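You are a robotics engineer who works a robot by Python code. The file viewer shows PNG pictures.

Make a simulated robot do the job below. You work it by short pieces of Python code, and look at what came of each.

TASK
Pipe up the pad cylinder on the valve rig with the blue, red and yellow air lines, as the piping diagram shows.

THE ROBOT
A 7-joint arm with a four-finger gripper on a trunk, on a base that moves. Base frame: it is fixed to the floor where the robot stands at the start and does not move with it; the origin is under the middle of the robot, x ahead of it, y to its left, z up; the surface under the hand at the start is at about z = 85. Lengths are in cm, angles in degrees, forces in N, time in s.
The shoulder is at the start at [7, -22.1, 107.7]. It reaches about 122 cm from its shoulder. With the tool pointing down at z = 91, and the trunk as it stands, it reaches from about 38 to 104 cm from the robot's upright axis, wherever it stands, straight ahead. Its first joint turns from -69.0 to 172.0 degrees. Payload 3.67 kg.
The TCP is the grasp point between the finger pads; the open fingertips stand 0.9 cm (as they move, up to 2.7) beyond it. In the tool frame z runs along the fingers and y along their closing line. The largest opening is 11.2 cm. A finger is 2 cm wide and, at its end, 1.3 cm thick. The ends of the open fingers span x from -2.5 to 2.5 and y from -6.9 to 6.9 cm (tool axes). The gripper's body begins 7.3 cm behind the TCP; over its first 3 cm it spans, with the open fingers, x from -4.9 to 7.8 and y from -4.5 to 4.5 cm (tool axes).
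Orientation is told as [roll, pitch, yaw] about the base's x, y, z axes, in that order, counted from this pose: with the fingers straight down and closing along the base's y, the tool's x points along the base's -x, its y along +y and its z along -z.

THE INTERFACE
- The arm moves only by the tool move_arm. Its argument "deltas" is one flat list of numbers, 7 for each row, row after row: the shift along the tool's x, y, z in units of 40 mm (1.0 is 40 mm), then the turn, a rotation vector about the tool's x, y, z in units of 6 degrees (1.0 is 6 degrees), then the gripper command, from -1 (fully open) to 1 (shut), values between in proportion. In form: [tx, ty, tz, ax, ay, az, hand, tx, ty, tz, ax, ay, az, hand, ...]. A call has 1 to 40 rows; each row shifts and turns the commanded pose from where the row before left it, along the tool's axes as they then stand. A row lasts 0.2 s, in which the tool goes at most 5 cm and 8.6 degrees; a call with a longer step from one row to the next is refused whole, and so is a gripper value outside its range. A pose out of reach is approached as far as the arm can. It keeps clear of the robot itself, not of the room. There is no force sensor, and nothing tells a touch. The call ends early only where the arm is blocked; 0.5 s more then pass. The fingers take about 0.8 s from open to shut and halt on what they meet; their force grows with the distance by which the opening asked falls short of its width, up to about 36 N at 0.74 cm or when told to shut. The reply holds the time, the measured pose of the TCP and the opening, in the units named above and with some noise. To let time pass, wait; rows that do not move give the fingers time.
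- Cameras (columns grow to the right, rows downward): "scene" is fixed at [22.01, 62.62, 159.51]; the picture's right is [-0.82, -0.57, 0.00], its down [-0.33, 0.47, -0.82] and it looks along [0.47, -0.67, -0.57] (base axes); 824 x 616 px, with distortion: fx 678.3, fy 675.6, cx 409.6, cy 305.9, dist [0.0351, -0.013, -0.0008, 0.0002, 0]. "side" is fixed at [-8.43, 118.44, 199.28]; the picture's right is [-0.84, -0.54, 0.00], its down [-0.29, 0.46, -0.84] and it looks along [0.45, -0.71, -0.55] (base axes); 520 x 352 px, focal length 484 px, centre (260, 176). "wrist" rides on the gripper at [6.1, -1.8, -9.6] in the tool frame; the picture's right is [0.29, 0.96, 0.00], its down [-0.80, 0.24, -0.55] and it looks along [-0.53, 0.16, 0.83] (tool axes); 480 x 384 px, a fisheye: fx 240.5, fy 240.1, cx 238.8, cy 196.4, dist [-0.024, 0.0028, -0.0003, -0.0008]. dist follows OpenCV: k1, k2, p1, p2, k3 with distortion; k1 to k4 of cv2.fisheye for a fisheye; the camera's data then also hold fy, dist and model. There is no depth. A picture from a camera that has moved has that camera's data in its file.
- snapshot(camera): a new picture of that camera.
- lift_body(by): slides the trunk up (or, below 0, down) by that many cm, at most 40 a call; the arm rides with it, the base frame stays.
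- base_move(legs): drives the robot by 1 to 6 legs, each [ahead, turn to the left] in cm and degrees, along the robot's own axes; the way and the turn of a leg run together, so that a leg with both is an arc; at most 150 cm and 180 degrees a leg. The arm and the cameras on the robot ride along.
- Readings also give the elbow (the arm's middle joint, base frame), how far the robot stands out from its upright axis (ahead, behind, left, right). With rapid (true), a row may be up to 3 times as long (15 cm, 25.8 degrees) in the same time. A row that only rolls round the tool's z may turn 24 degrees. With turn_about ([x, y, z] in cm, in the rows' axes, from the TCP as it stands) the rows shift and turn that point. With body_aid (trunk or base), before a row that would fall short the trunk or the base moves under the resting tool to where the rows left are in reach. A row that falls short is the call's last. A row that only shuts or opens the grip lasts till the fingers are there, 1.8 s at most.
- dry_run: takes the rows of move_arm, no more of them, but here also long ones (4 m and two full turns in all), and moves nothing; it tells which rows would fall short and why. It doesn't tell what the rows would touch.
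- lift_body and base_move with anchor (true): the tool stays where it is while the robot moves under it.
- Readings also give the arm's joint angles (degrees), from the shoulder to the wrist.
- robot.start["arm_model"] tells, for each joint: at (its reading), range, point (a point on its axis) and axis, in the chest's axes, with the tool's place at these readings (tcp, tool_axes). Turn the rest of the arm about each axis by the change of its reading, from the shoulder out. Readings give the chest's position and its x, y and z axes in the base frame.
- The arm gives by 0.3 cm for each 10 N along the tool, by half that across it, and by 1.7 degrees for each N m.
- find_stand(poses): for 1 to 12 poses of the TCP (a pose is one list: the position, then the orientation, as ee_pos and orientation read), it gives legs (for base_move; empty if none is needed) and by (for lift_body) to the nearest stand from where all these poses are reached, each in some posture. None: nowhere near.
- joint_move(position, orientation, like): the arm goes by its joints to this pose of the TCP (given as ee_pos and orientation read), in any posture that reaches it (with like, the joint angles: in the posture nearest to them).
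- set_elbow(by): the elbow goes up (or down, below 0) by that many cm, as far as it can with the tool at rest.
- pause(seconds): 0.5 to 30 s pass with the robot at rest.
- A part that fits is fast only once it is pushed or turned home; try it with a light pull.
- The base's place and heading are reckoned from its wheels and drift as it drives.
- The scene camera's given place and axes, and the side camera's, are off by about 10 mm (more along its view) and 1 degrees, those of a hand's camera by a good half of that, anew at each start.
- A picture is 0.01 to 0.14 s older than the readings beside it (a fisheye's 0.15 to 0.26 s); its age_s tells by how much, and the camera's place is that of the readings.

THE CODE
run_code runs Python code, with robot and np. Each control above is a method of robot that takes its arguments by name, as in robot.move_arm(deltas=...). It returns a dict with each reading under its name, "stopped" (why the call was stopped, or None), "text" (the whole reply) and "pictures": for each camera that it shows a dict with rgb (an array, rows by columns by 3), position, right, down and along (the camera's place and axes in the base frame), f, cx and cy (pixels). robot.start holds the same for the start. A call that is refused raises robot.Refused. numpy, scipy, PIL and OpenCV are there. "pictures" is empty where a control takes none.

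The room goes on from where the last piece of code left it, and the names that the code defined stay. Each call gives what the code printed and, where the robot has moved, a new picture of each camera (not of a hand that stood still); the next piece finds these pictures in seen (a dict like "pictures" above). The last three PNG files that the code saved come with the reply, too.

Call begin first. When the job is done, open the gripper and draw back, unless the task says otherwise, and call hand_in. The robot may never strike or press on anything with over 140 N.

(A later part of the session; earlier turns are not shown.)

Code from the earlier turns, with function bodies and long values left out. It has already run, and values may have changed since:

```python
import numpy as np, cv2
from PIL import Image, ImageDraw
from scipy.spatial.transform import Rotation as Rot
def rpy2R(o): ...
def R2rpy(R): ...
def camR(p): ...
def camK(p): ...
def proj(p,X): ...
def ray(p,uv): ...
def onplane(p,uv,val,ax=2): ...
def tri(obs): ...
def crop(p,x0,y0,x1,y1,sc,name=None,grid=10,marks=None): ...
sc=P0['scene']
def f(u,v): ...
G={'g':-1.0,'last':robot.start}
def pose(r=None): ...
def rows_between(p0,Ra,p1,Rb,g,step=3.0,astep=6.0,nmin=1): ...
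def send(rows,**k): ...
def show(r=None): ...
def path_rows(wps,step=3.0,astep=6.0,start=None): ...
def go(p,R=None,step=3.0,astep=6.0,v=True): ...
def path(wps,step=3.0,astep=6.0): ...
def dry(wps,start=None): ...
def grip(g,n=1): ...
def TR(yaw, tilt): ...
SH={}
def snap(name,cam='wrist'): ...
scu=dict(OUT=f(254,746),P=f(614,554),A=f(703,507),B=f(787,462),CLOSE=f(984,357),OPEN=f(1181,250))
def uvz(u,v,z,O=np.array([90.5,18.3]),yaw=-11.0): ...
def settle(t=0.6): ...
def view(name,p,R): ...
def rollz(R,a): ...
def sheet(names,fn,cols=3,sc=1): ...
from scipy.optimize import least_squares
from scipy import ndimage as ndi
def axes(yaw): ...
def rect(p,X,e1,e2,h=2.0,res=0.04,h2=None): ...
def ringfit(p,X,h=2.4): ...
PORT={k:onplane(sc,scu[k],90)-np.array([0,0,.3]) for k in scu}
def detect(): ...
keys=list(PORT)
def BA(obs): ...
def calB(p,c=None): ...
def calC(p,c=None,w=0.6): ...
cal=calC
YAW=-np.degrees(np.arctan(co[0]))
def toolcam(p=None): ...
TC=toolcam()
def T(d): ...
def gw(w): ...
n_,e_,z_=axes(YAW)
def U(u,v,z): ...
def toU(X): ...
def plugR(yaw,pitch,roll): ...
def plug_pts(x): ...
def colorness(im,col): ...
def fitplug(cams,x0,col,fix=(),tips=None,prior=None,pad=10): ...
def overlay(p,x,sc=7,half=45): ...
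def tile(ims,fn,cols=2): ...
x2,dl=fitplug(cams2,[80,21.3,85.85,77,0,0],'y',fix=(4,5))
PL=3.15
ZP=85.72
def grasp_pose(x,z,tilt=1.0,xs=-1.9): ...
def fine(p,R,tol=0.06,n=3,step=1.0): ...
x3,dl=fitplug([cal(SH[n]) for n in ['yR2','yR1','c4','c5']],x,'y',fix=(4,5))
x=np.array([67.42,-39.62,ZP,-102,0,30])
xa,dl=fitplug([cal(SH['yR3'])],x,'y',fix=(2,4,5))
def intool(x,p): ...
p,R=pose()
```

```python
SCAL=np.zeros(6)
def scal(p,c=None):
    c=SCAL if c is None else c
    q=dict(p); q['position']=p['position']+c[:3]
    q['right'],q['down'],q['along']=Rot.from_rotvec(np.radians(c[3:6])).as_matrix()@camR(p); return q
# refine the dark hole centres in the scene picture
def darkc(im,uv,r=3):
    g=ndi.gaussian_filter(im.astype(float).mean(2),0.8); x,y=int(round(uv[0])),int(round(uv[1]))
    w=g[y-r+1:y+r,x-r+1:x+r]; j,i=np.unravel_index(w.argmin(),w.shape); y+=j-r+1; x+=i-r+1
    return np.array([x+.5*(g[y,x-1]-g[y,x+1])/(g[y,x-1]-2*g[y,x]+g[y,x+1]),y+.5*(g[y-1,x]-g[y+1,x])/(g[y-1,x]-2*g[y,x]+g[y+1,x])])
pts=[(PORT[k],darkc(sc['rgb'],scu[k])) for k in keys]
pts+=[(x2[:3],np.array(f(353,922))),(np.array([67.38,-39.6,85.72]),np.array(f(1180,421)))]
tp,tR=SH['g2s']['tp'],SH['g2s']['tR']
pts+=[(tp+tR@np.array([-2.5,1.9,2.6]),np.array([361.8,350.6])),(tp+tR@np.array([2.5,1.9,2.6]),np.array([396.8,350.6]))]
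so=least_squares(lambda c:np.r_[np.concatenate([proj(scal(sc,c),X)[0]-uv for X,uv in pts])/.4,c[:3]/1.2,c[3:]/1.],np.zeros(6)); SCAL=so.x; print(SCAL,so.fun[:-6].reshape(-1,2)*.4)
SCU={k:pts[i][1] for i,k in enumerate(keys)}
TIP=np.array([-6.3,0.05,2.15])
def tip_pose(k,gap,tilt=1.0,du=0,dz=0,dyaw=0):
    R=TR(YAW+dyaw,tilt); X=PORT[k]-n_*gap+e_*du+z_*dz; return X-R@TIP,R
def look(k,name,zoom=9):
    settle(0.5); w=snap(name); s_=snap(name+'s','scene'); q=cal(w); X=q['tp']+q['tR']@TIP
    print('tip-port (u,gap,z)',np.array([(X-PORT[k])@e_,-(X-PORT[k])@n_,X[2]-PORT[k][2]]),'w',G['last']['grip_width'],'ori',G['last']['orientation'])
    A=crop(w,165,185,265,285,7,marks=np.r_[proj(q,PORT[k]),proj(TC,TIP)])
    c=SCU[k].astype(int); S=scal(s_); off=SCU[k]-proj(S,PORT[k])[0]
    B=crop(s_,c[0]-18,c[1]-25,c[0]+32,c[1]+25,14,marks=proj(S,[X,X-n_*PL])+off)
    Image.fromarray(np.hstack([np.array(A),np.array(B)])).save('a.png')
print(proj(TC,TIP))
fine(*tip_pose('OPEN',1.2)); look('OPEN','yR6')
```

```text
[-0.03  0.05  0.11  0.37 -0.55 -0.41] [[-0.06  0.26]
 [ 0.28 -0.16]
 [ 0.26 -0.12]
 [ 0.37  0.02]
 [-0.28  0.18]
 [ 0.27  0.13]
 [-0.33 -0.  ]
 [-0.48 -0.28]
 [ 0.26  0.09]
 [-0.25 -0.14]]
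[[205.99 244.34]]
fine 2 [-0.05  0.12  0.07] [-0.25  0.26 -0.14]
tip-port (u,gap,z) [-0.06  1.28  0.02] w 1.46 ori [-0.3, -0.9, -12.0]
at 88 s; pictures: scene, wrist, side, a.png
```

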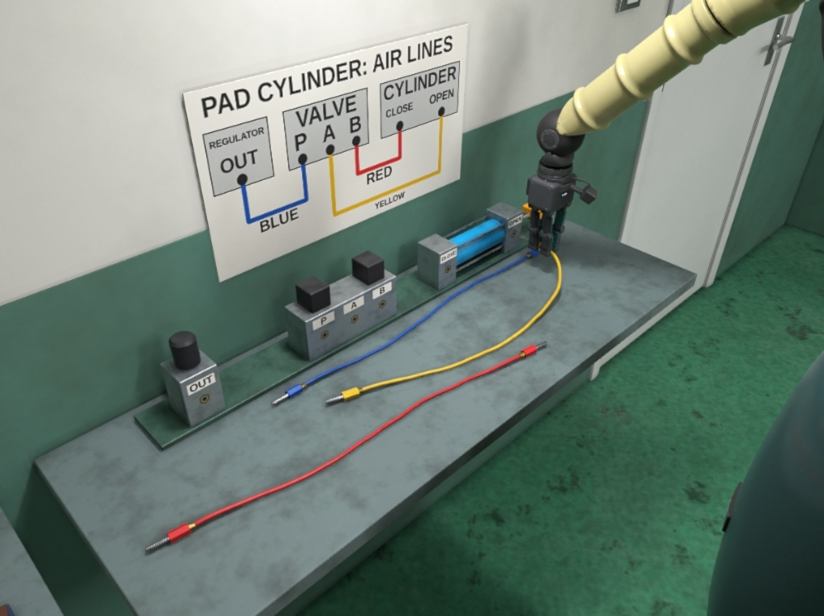

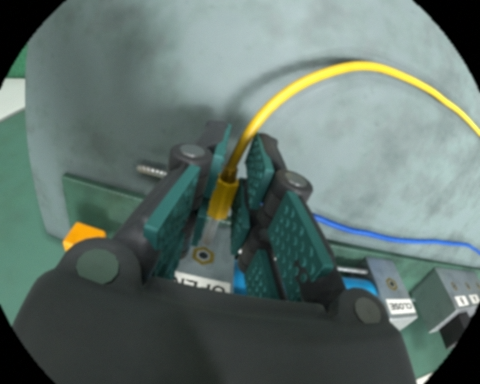

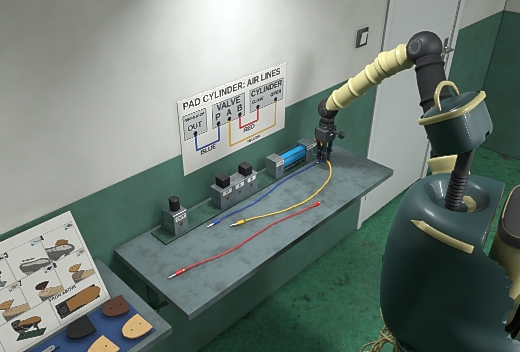

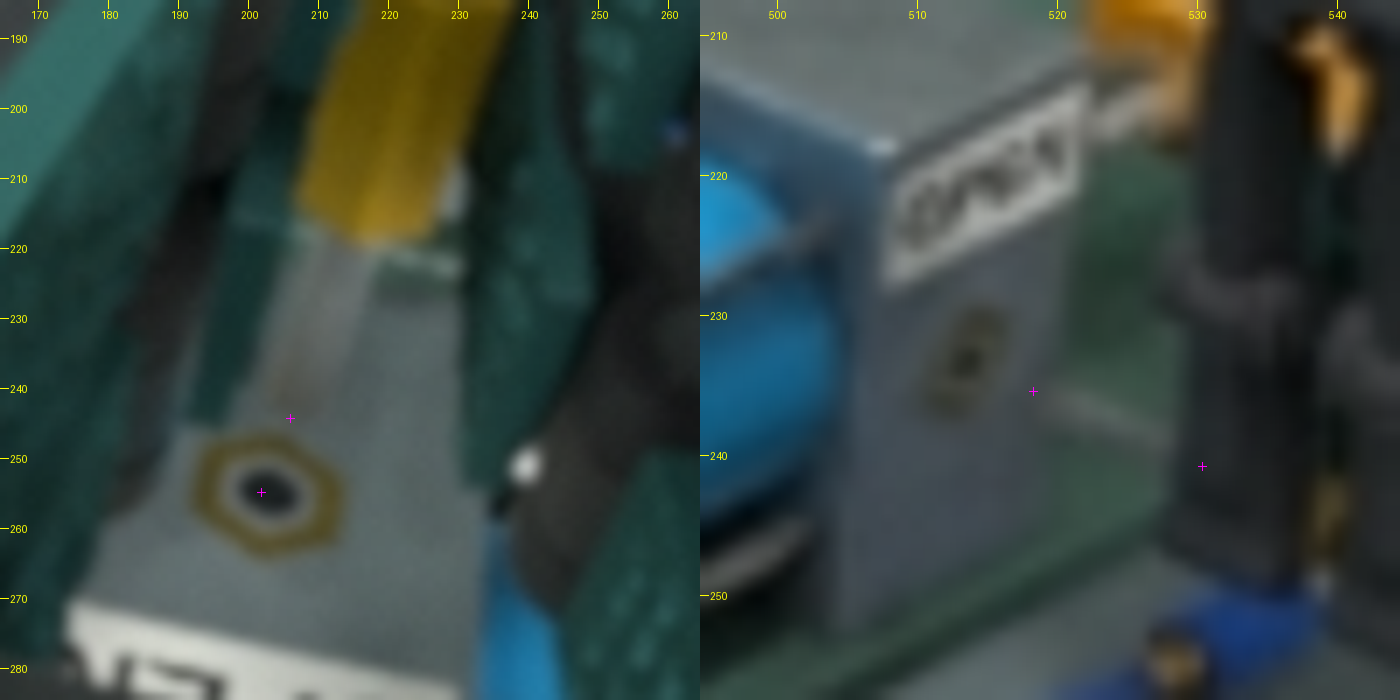

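```python
def nudge(du=0,dn=0,dz=0,step=0.5,t=0.5):
    p,R=pose(); go(p+du*e_+dn*n_+dz*z_,R,step=step,v=False)
def relport(k,name):
    q=cal(SH[name]); uv,scv,im,d=ringfit(q,PORT[k],h=1.6); Y=PORT[k]+d[0]*e_-d[1]*z_; X=q['tp']+q['tR']@TIP
    r=np.array([(X-Y)@e_,-(X-Y)@n_,(X-Y)[2]]); print('visual tip-port',r,'score %.2f'%scv,'port px',uv); return r
r=relport('OPEN','yR6')
nudge(-r[0],r[1]-0.15,-r[2]); look('OPEN','yR7'); relport('OPEN','yR7')
```

```text
visual tip-port [0.01 1.28 0.03] score 0.93 port px [202.93 255.01]
tip-port (u,gap,z) [-0.03 -0.02  0.06] w 1.46 ori [-0.3, -0.8, -12.0]
visual tip-port [ 0.06 -0.02  0.05] score 0.50 port px [206.92 243.89]
at 89 s; pictures: scene, wrist, side, a.png
```

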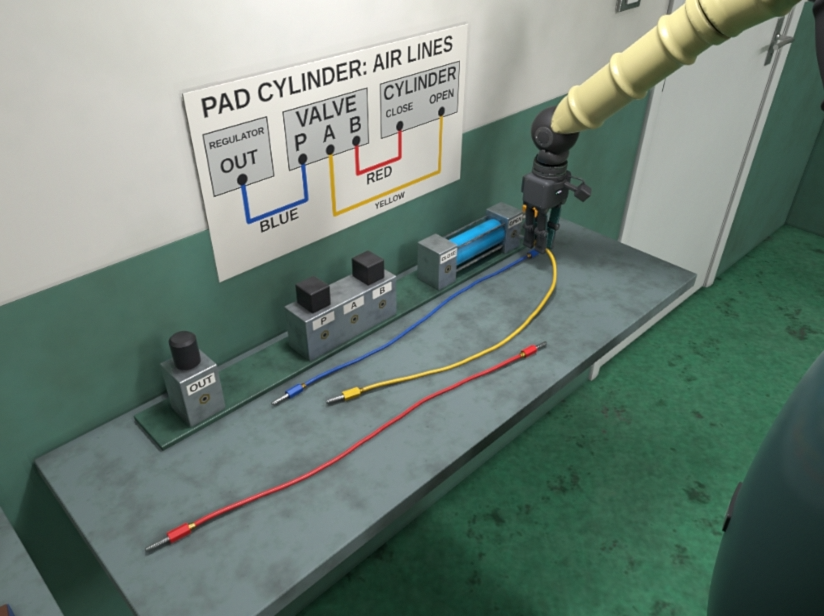

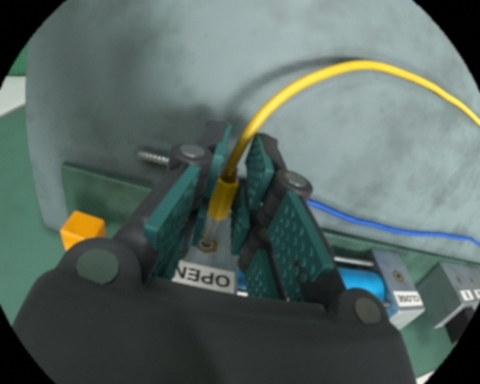

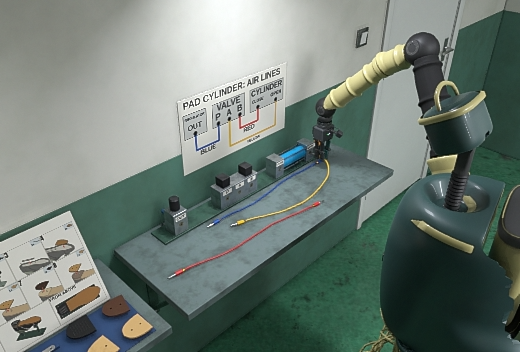

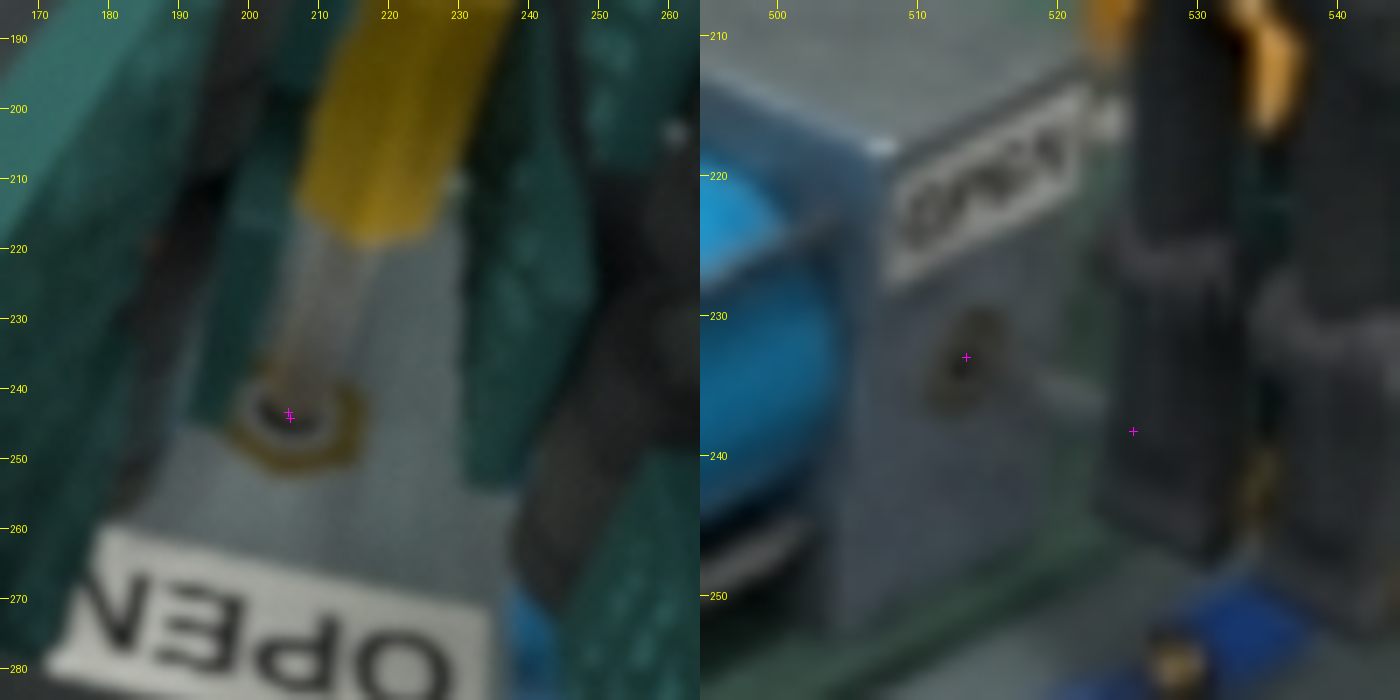

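```python
def push(k,d,n=1,step=0.25):
    for i in range(n):
        a=pose()[0]; nudge(0,d,0,step=step); settle(0.5); b,R=pose(); X=b+R@TIP
        print('moved',np.array([(b-a)@e_,(b-a)@n_,(b-a)[2]]),'depth %.2f'%((X-PORT[k])@n_),G['last']['orientation'],G['last']['grip_width'])
push('OPEN',0.5,2); look('OPEN','yR8')
```

```text
moved [ 0.15  0.46 -0.13] depth 0.49 [-0.3, -0.7, -12.0] 1.46
moved [-0.08  0.51  0.06] depth 0.98 [-0.2, -0.5, -11.9] 1.46
tip-port (u,gap,z) [ 0.01 -1.01 -0.04] w 1.46 ori [-0.2, -0.4, -11.7]
at 92 s; pictures: scene, wrist, side, a.png
```

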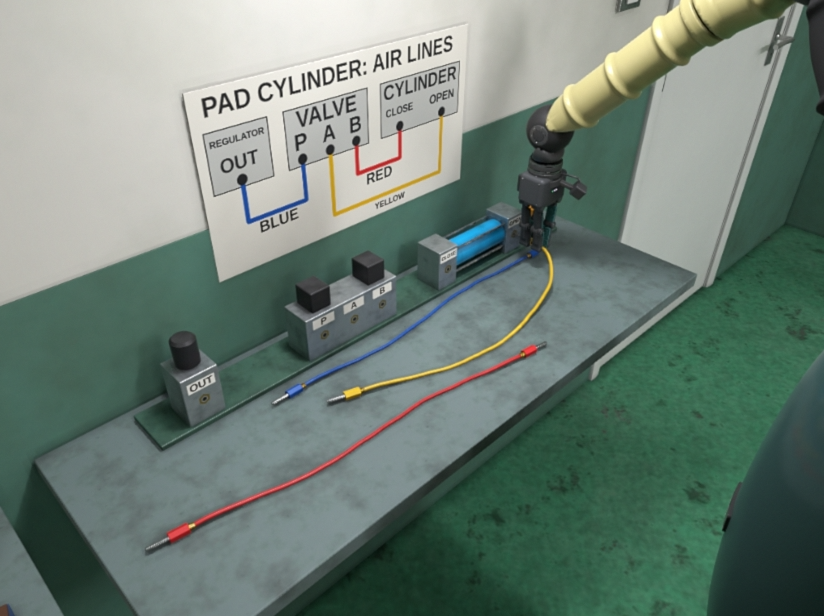

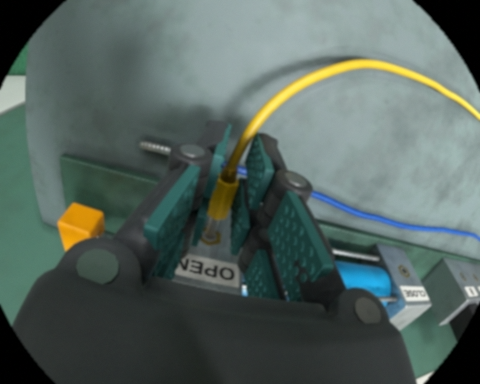

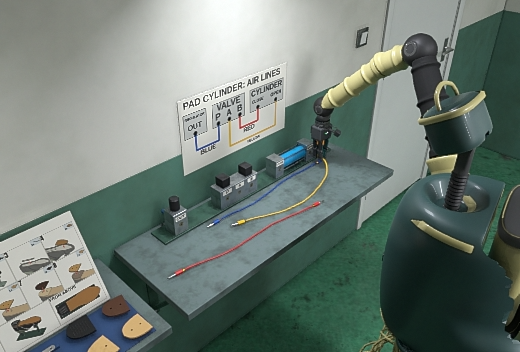

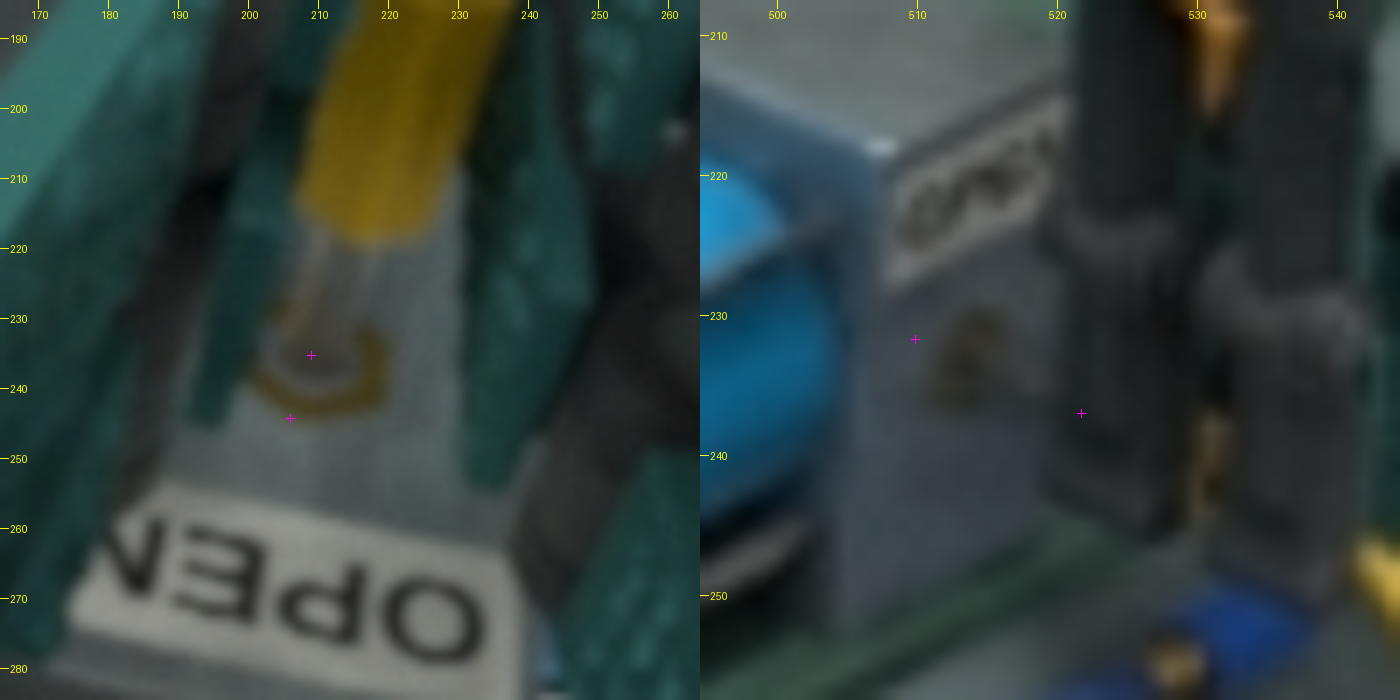

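```python
push('OPEN',0.4,4); look('OPEN','yR9')
```

```text
moved [-0.05  0.32 -0.1 ] depth 1.31 [-0.4, -0.6, -11.9] 1.46
moved [-0.08  0.31  0.01] depth 1.62 [-0.4, -0.6, -11.9] 1.46
moved [0.18 0.44 0.04] depth 2.05 [-0.4, -0.5, -11.9] 1.46
moved [-0.21  0.12  0.01] depth 2.16 [-0.4, -0.3, -12.2] 1.46
tip-port (u,gap,z) [-0.07 -2.12 -0.06] w 1.46 ori [-0.4, -0.3, -12.2]
at 98 s; pictures: scene, wrist, side, a.png
```

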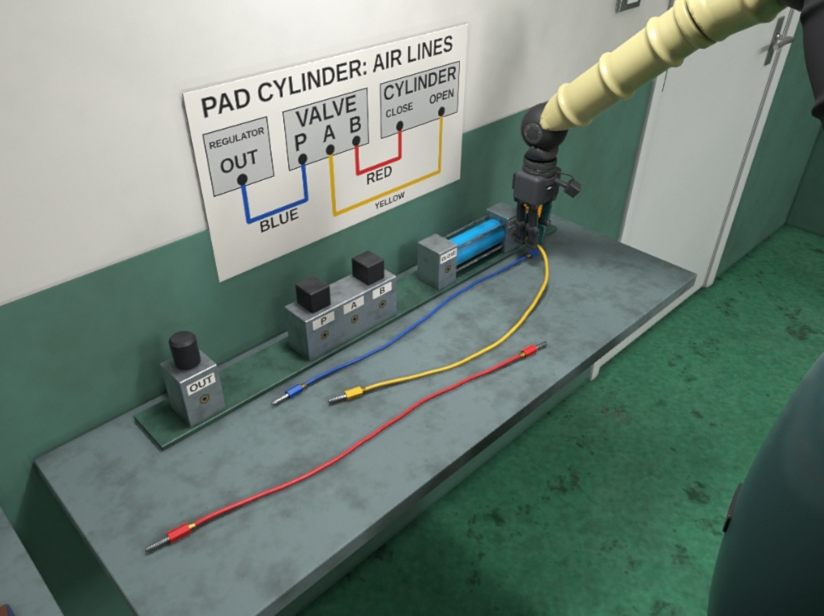

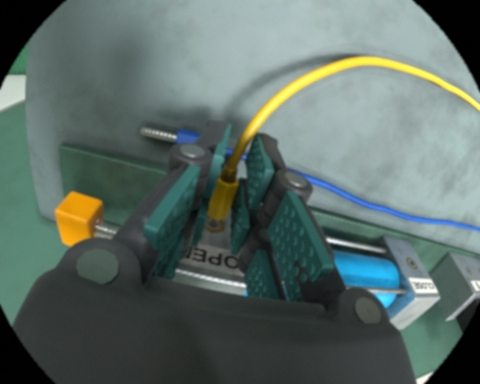

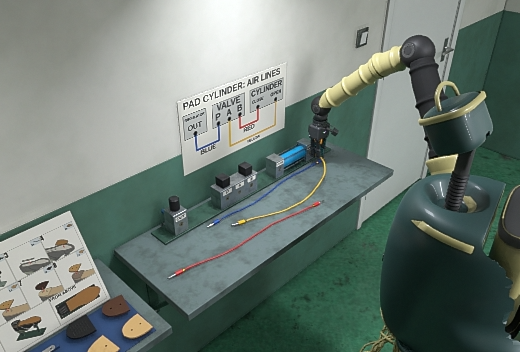

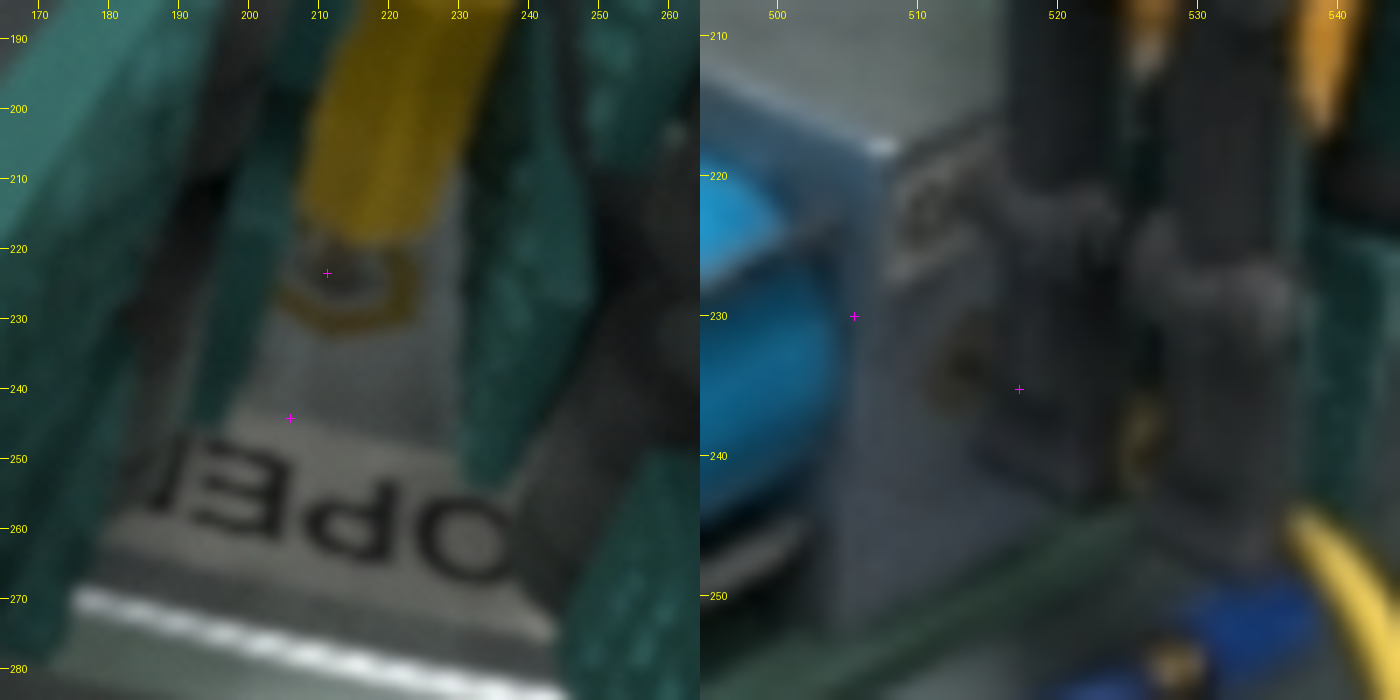

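```python
push('OPEN',0.3,1); look('OPEN','yR10'); push('OPEN',0.25,1); look('OPEN','yR11')
tile([np.array(crop(SH[n],175,165,255,285,5)) for n in ['yR9','yR10','yR11']],'b.png',3)
```

```text
moved [0.07 0.29 0.07] depth 2.45 [-0.3, -0.1, -11.9] 1.46
tip-port (u,gap,z) [-0.04 -2.52 -0.04] w 1.46 ori [-0.3, -0.1, -11.9]
moved [ 0.04  0.36 -0.15] depth 2.80 [-0.3, -0.1, -11.9] 1.46
tip-port (u,gap,z) [-0.06 -2.83 -0.13] w 1.46 ori [-0.3, -0.1, -11.9]
at 101 s; pictures: scene, wrist, side, a.png, b.png
```

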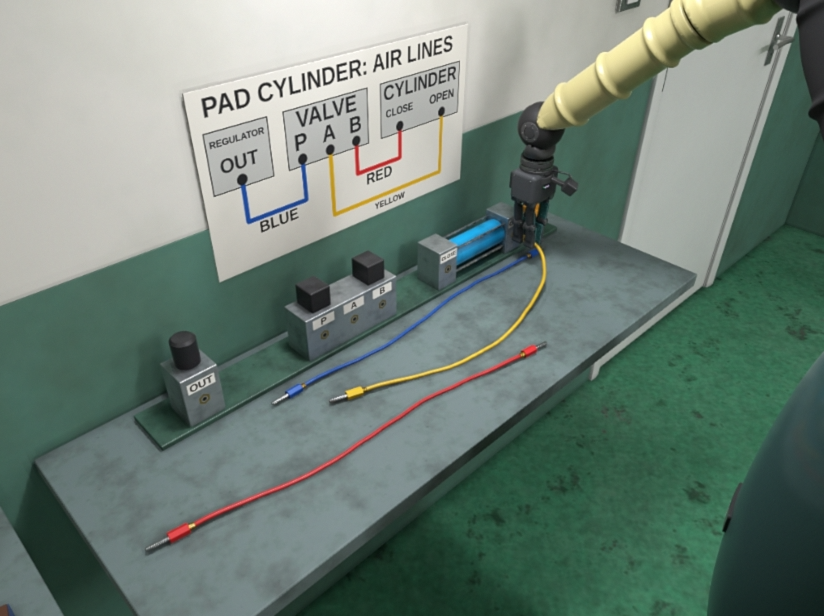

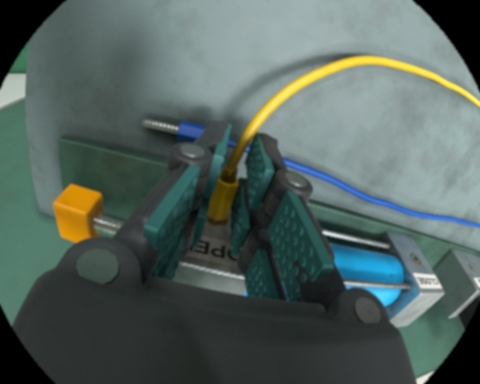

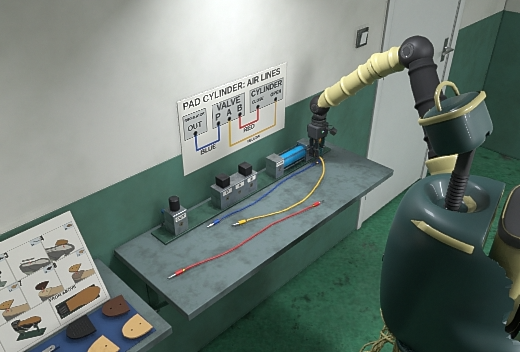

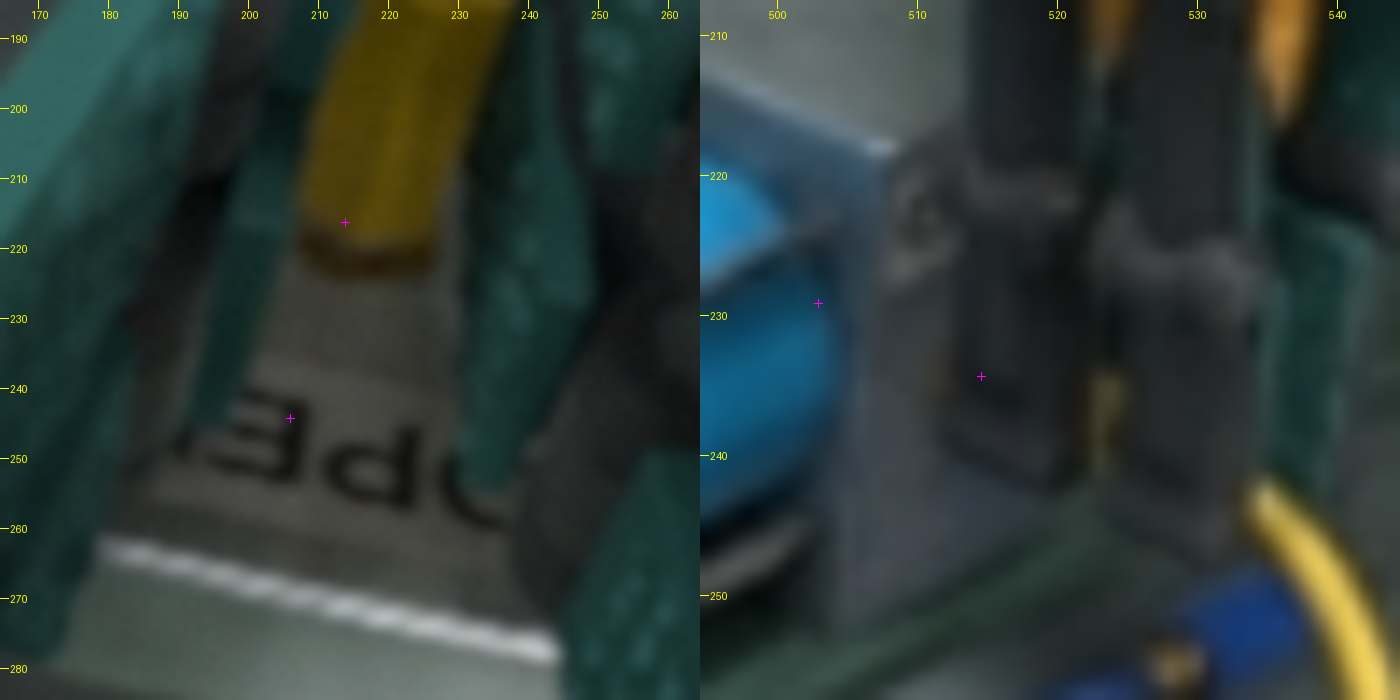

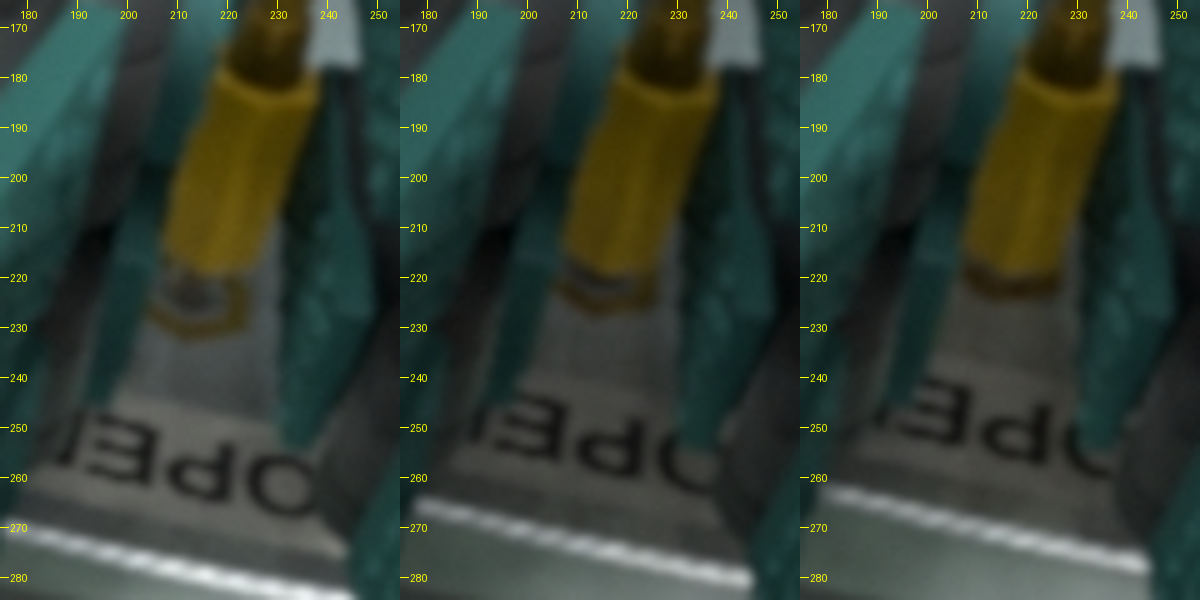

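```python
def shift(a,b,box):
    x0,y0,x1,y1=box
    A=SH[a]['rgb'].astype(np.float32).mean(2); B=SH[b]['rgb'].astype(np.float32).mean(2)
    m=8; c=cv2.matchTemplate(B[y0-m:y1+m,x0-m:x1+m].copy(),A[y0:y1,x0:x1].copy(),cv2.TM_CCOEFF_NORMED)
    j,i=np.unravel_index(c.argmax(),c.shape); di=dj=0
    if 0<i<2*m and 0<j<2*m:
        di=.5*(c[j,i-1]-c[j,i+1])/(c[j,i-1]-2*c[j,i]+c[j,i+1]); dj=.5*(c[j-1,i]-c[j+1,i])/(c[j-1,i]-2*c[j,i]+c[j+1,i])
    return np.array([i+di-m,j+dj-m,c.max()])
LB=(203,238,228,262); SB=(212,176,238,196)
for a,b in [('yR9','yR10'),('yR10','yR11')]: print(shift(a,b,LB),shift(a,b,SB))
prev='yR11'
for n in ['yR12','yR13']:
    push('OPEN',0.25,1); look('OPEN',n); print(shift(prev,n,LB),shift(prev,n,SB)); prev=n
tile([np.array(crop(SH[n],175,165,255,285,5)) for n in ['yR11','yR12','yR13']],'b.png',3)
```

```text
[ 1.96 -4.95  0.94] [0.   0.03 0.99]
[ 1.03 -2.96  0.98] [ 0.07 -0.07  0.99]
moved [-0.04  0.27  0.05] depth 3.08 [-0.3, -0.3, -12.0] 1.46
tip-port (u,gap,z) [-0.04 -3.04 -0.1 ] w 1.46 ori [-0.3, -0.3, -12.0]
[ 0.83 -2.55  0.97] [ 0.19 -0.09  0.96]
moved [-0.08  0.05 -0.05] depth 3.12 [-0.3, 0.0, -12.0] 1.46
tip-port (u,gap,z) [-0.14 -3.1  -0.11] w 1.46 ori [-0.3, 0.0, -12.0]
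[ 0.47 -1.27  0.96] [-0.03  0.    0.99]
at 104 s; pictures: scene, wrist, side, a.png, b.png
```

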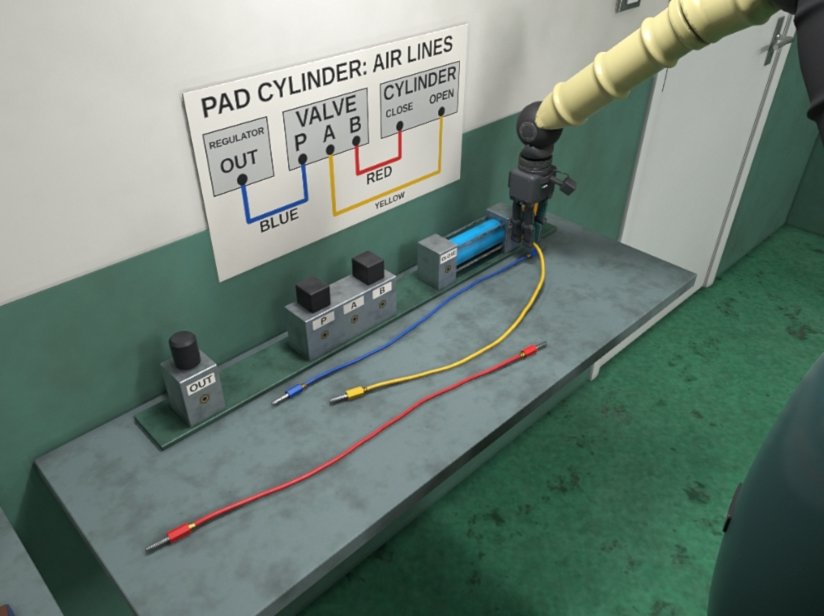

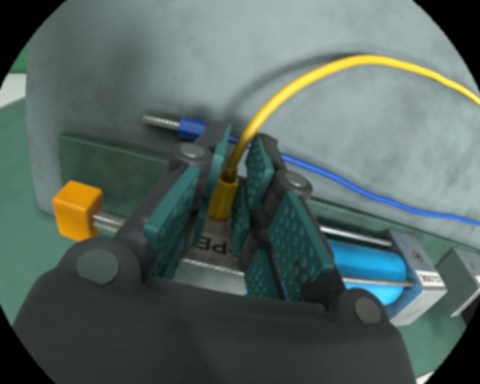

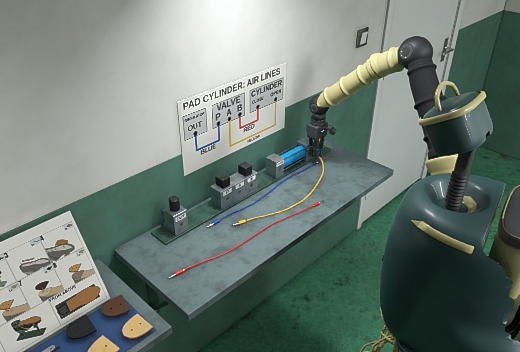

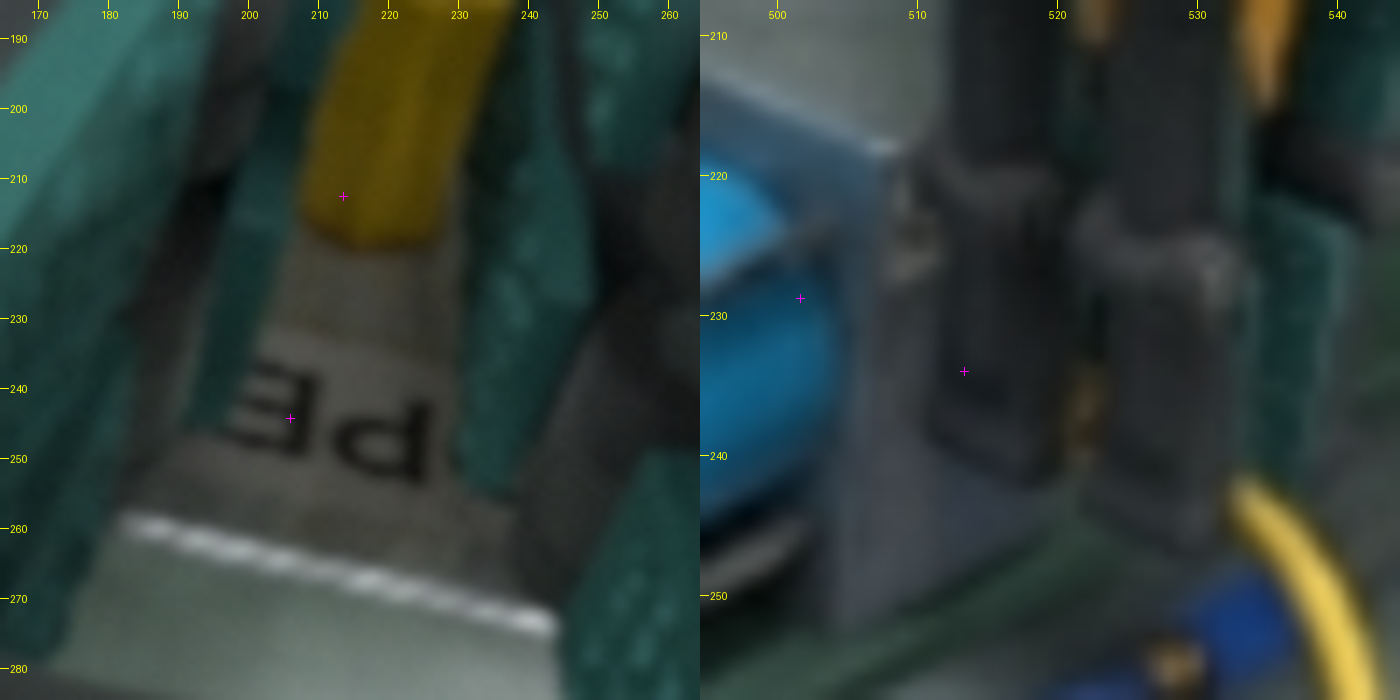

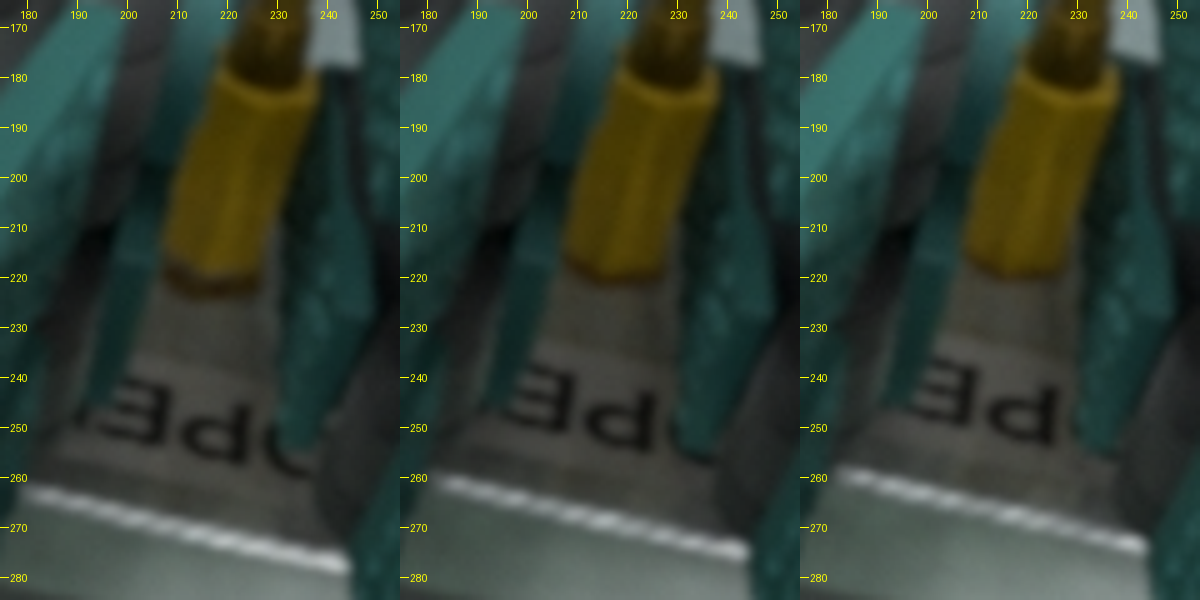

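```python
LB=(204,234,228,258)
for n,d in [('yR14',0.25),('yR15',-0.5),('yR16',-0.3),('yR17',-0.25)]:
    push('OPEN',d,1); look('OPEN',n); print(shift('yR13',n,LB),shift('yR13',n,SB))
tile([np.array(crop(SH[n],175,165,255,285,4)) for n in ['yR14','yR15','yR16','yR17']],'b.png',4)
```

```text
moved [0.01 0.   0.01] depth 3.12 [-0.3, 0.1, -12.0] 1.46
tip-port (u,gap,z) [-0.13 -3.1  -0.12] w 1.46 ori [-0.3, 0.1, -12.0]
[ 0.05 -0.11  0.99] [-0.01  0.    1.  ]
moved [-0.01 -0.01 -0.03] depth 3.13 [-0.4, -0.4, -11.9] 1.46
tip-port (u,gap,z) [-0.11 -3.2  -0.09] w 1.46 ori [-0.4, -0.4, -11.9]
[-0.16  0.19  0.99] [-0.01 -0.01  0.99]
moved [-0.01 -0.01 -0.03] depth 3.12 [-0.3, -0.7, -12.2] 1.46
tip-port (u,gap,z) [-0.08 -3.16 -0.17] w 1.46 ori [-0.3, -0.7, -12.2]
[-0.31  0.62  0.96] [0.12 0.   0.98]
moved [0.12 0.11 0.08] depth 3.24 [-0.3, -1.0, -12.0] 1.46
tip-port (u,gap,z) [-0.03 -3.25 -0.02] w 1.46 ori [-0.3, -1.0, -12.0]
[-0.28  1.05  0.98] [0.15 0.04 0.96]
at 110 s; pictures: scene, wrist, side, a.png, b.png
```

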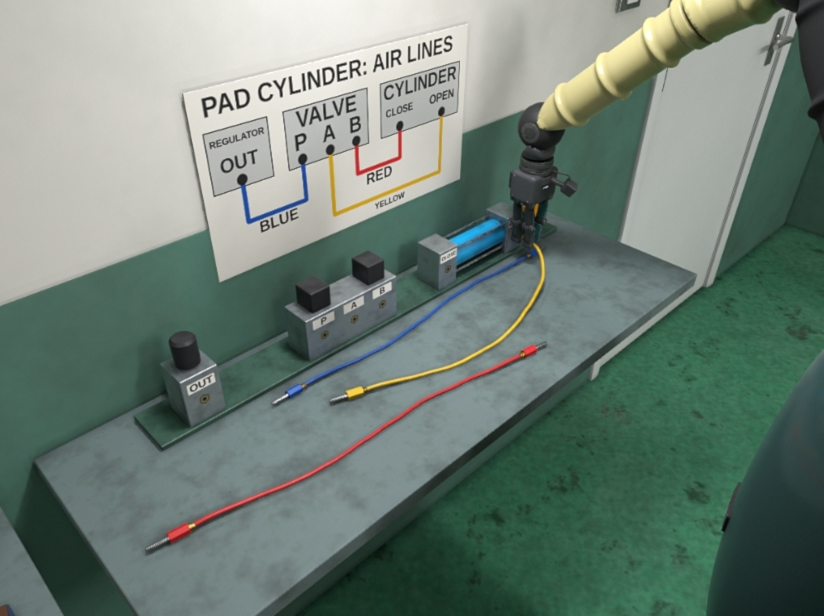

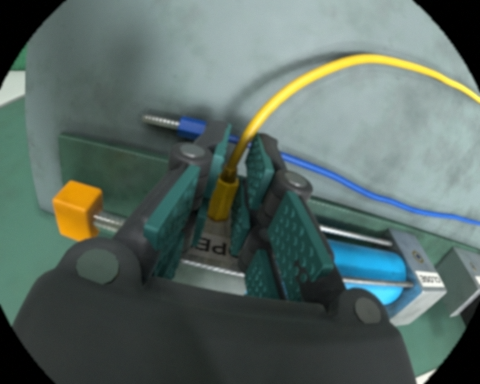

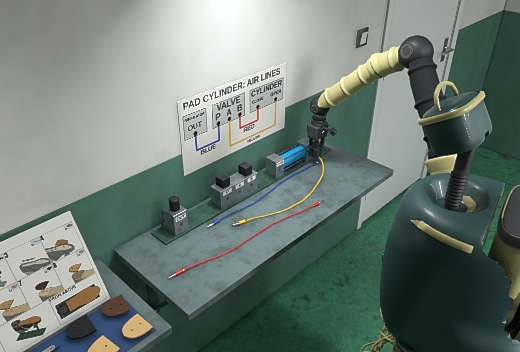

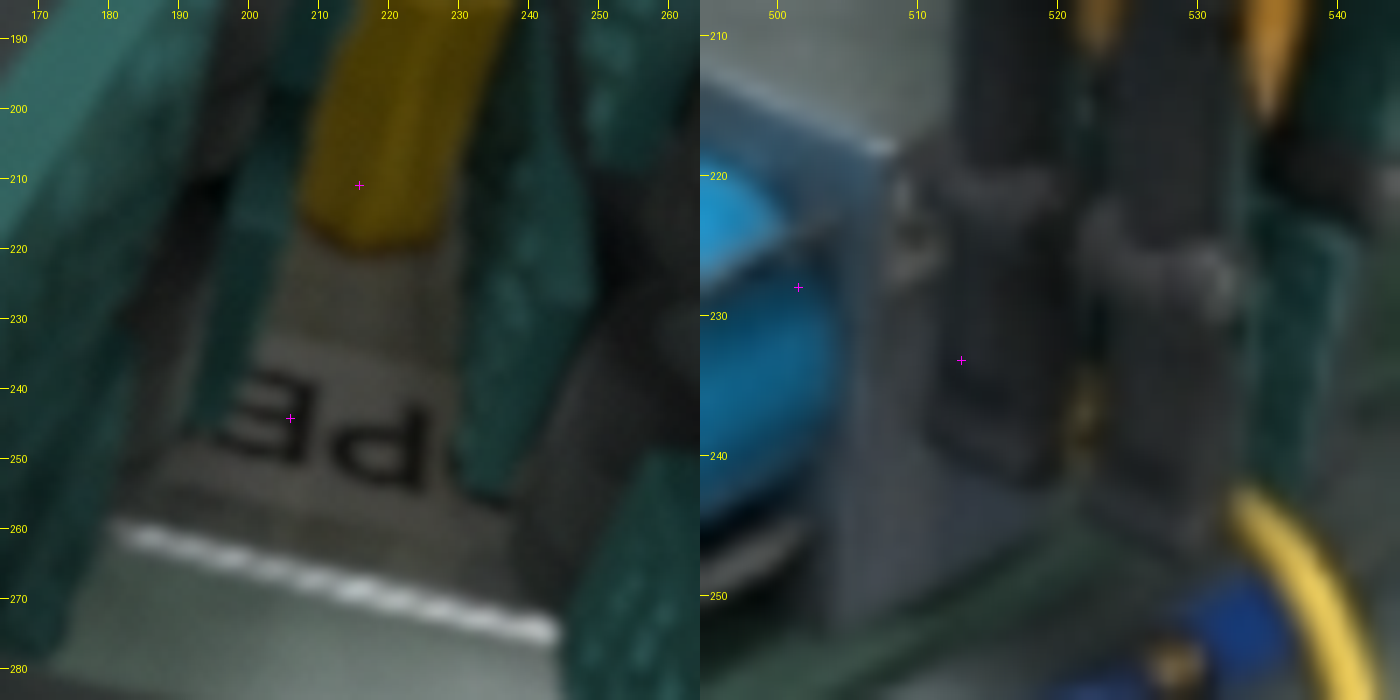

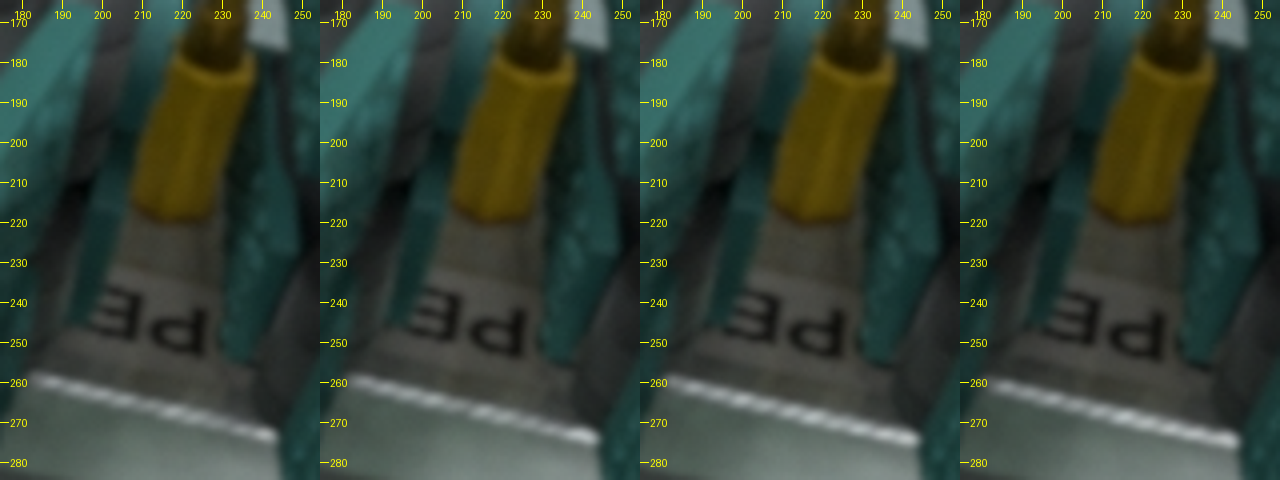

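```python
push('OPEN',0.7,1); push('OPEN',-0.35,1)
grip(gw(3.4)); settle()
p,R=pose(); path([(p-0.8*n_+z_*1.0,R),(p-2*n_+z_*7,R)],step=1.5)
view('yRd',U(70,9,97),TR(YAW-25,20))
crop(SH['yRd'],120,60,340,280,5,'a.png')
```

```text
moved [-0.06 -0.08  0.18] depth 3.13 [-0.3, -0.1, -11.9] 1.46
moved [-0.02 -0.01 -0.03] depth 3.13 [-0.3, -0.5, -12.2] 1.46
t 113.1 pos [71.26, -51.98, 92.19] ori [-0.3, -0.9, -11.8] w 3.44 q [148.6, 27.3, -9.3, 98.8, -25.1, -45.7, 6.5]
t 115.4 pos [69.3, -51.73, 99.39] ori [-0.4, -1.0, -11.8] w 3.44 q [155.5, 26.3, -10.5, 100.1, -24.6, -51.0, 6.0]
yRd [-0.04  0.02 -0.1 ] [-0.   -0.    0.06] [157.5, 9.9, -19.8, 117.8, -19.2, -19.3, 31.7] [0.07, -0.03, 107.64]
at 118 s; pictures: scene, wrist, side, a.png
```

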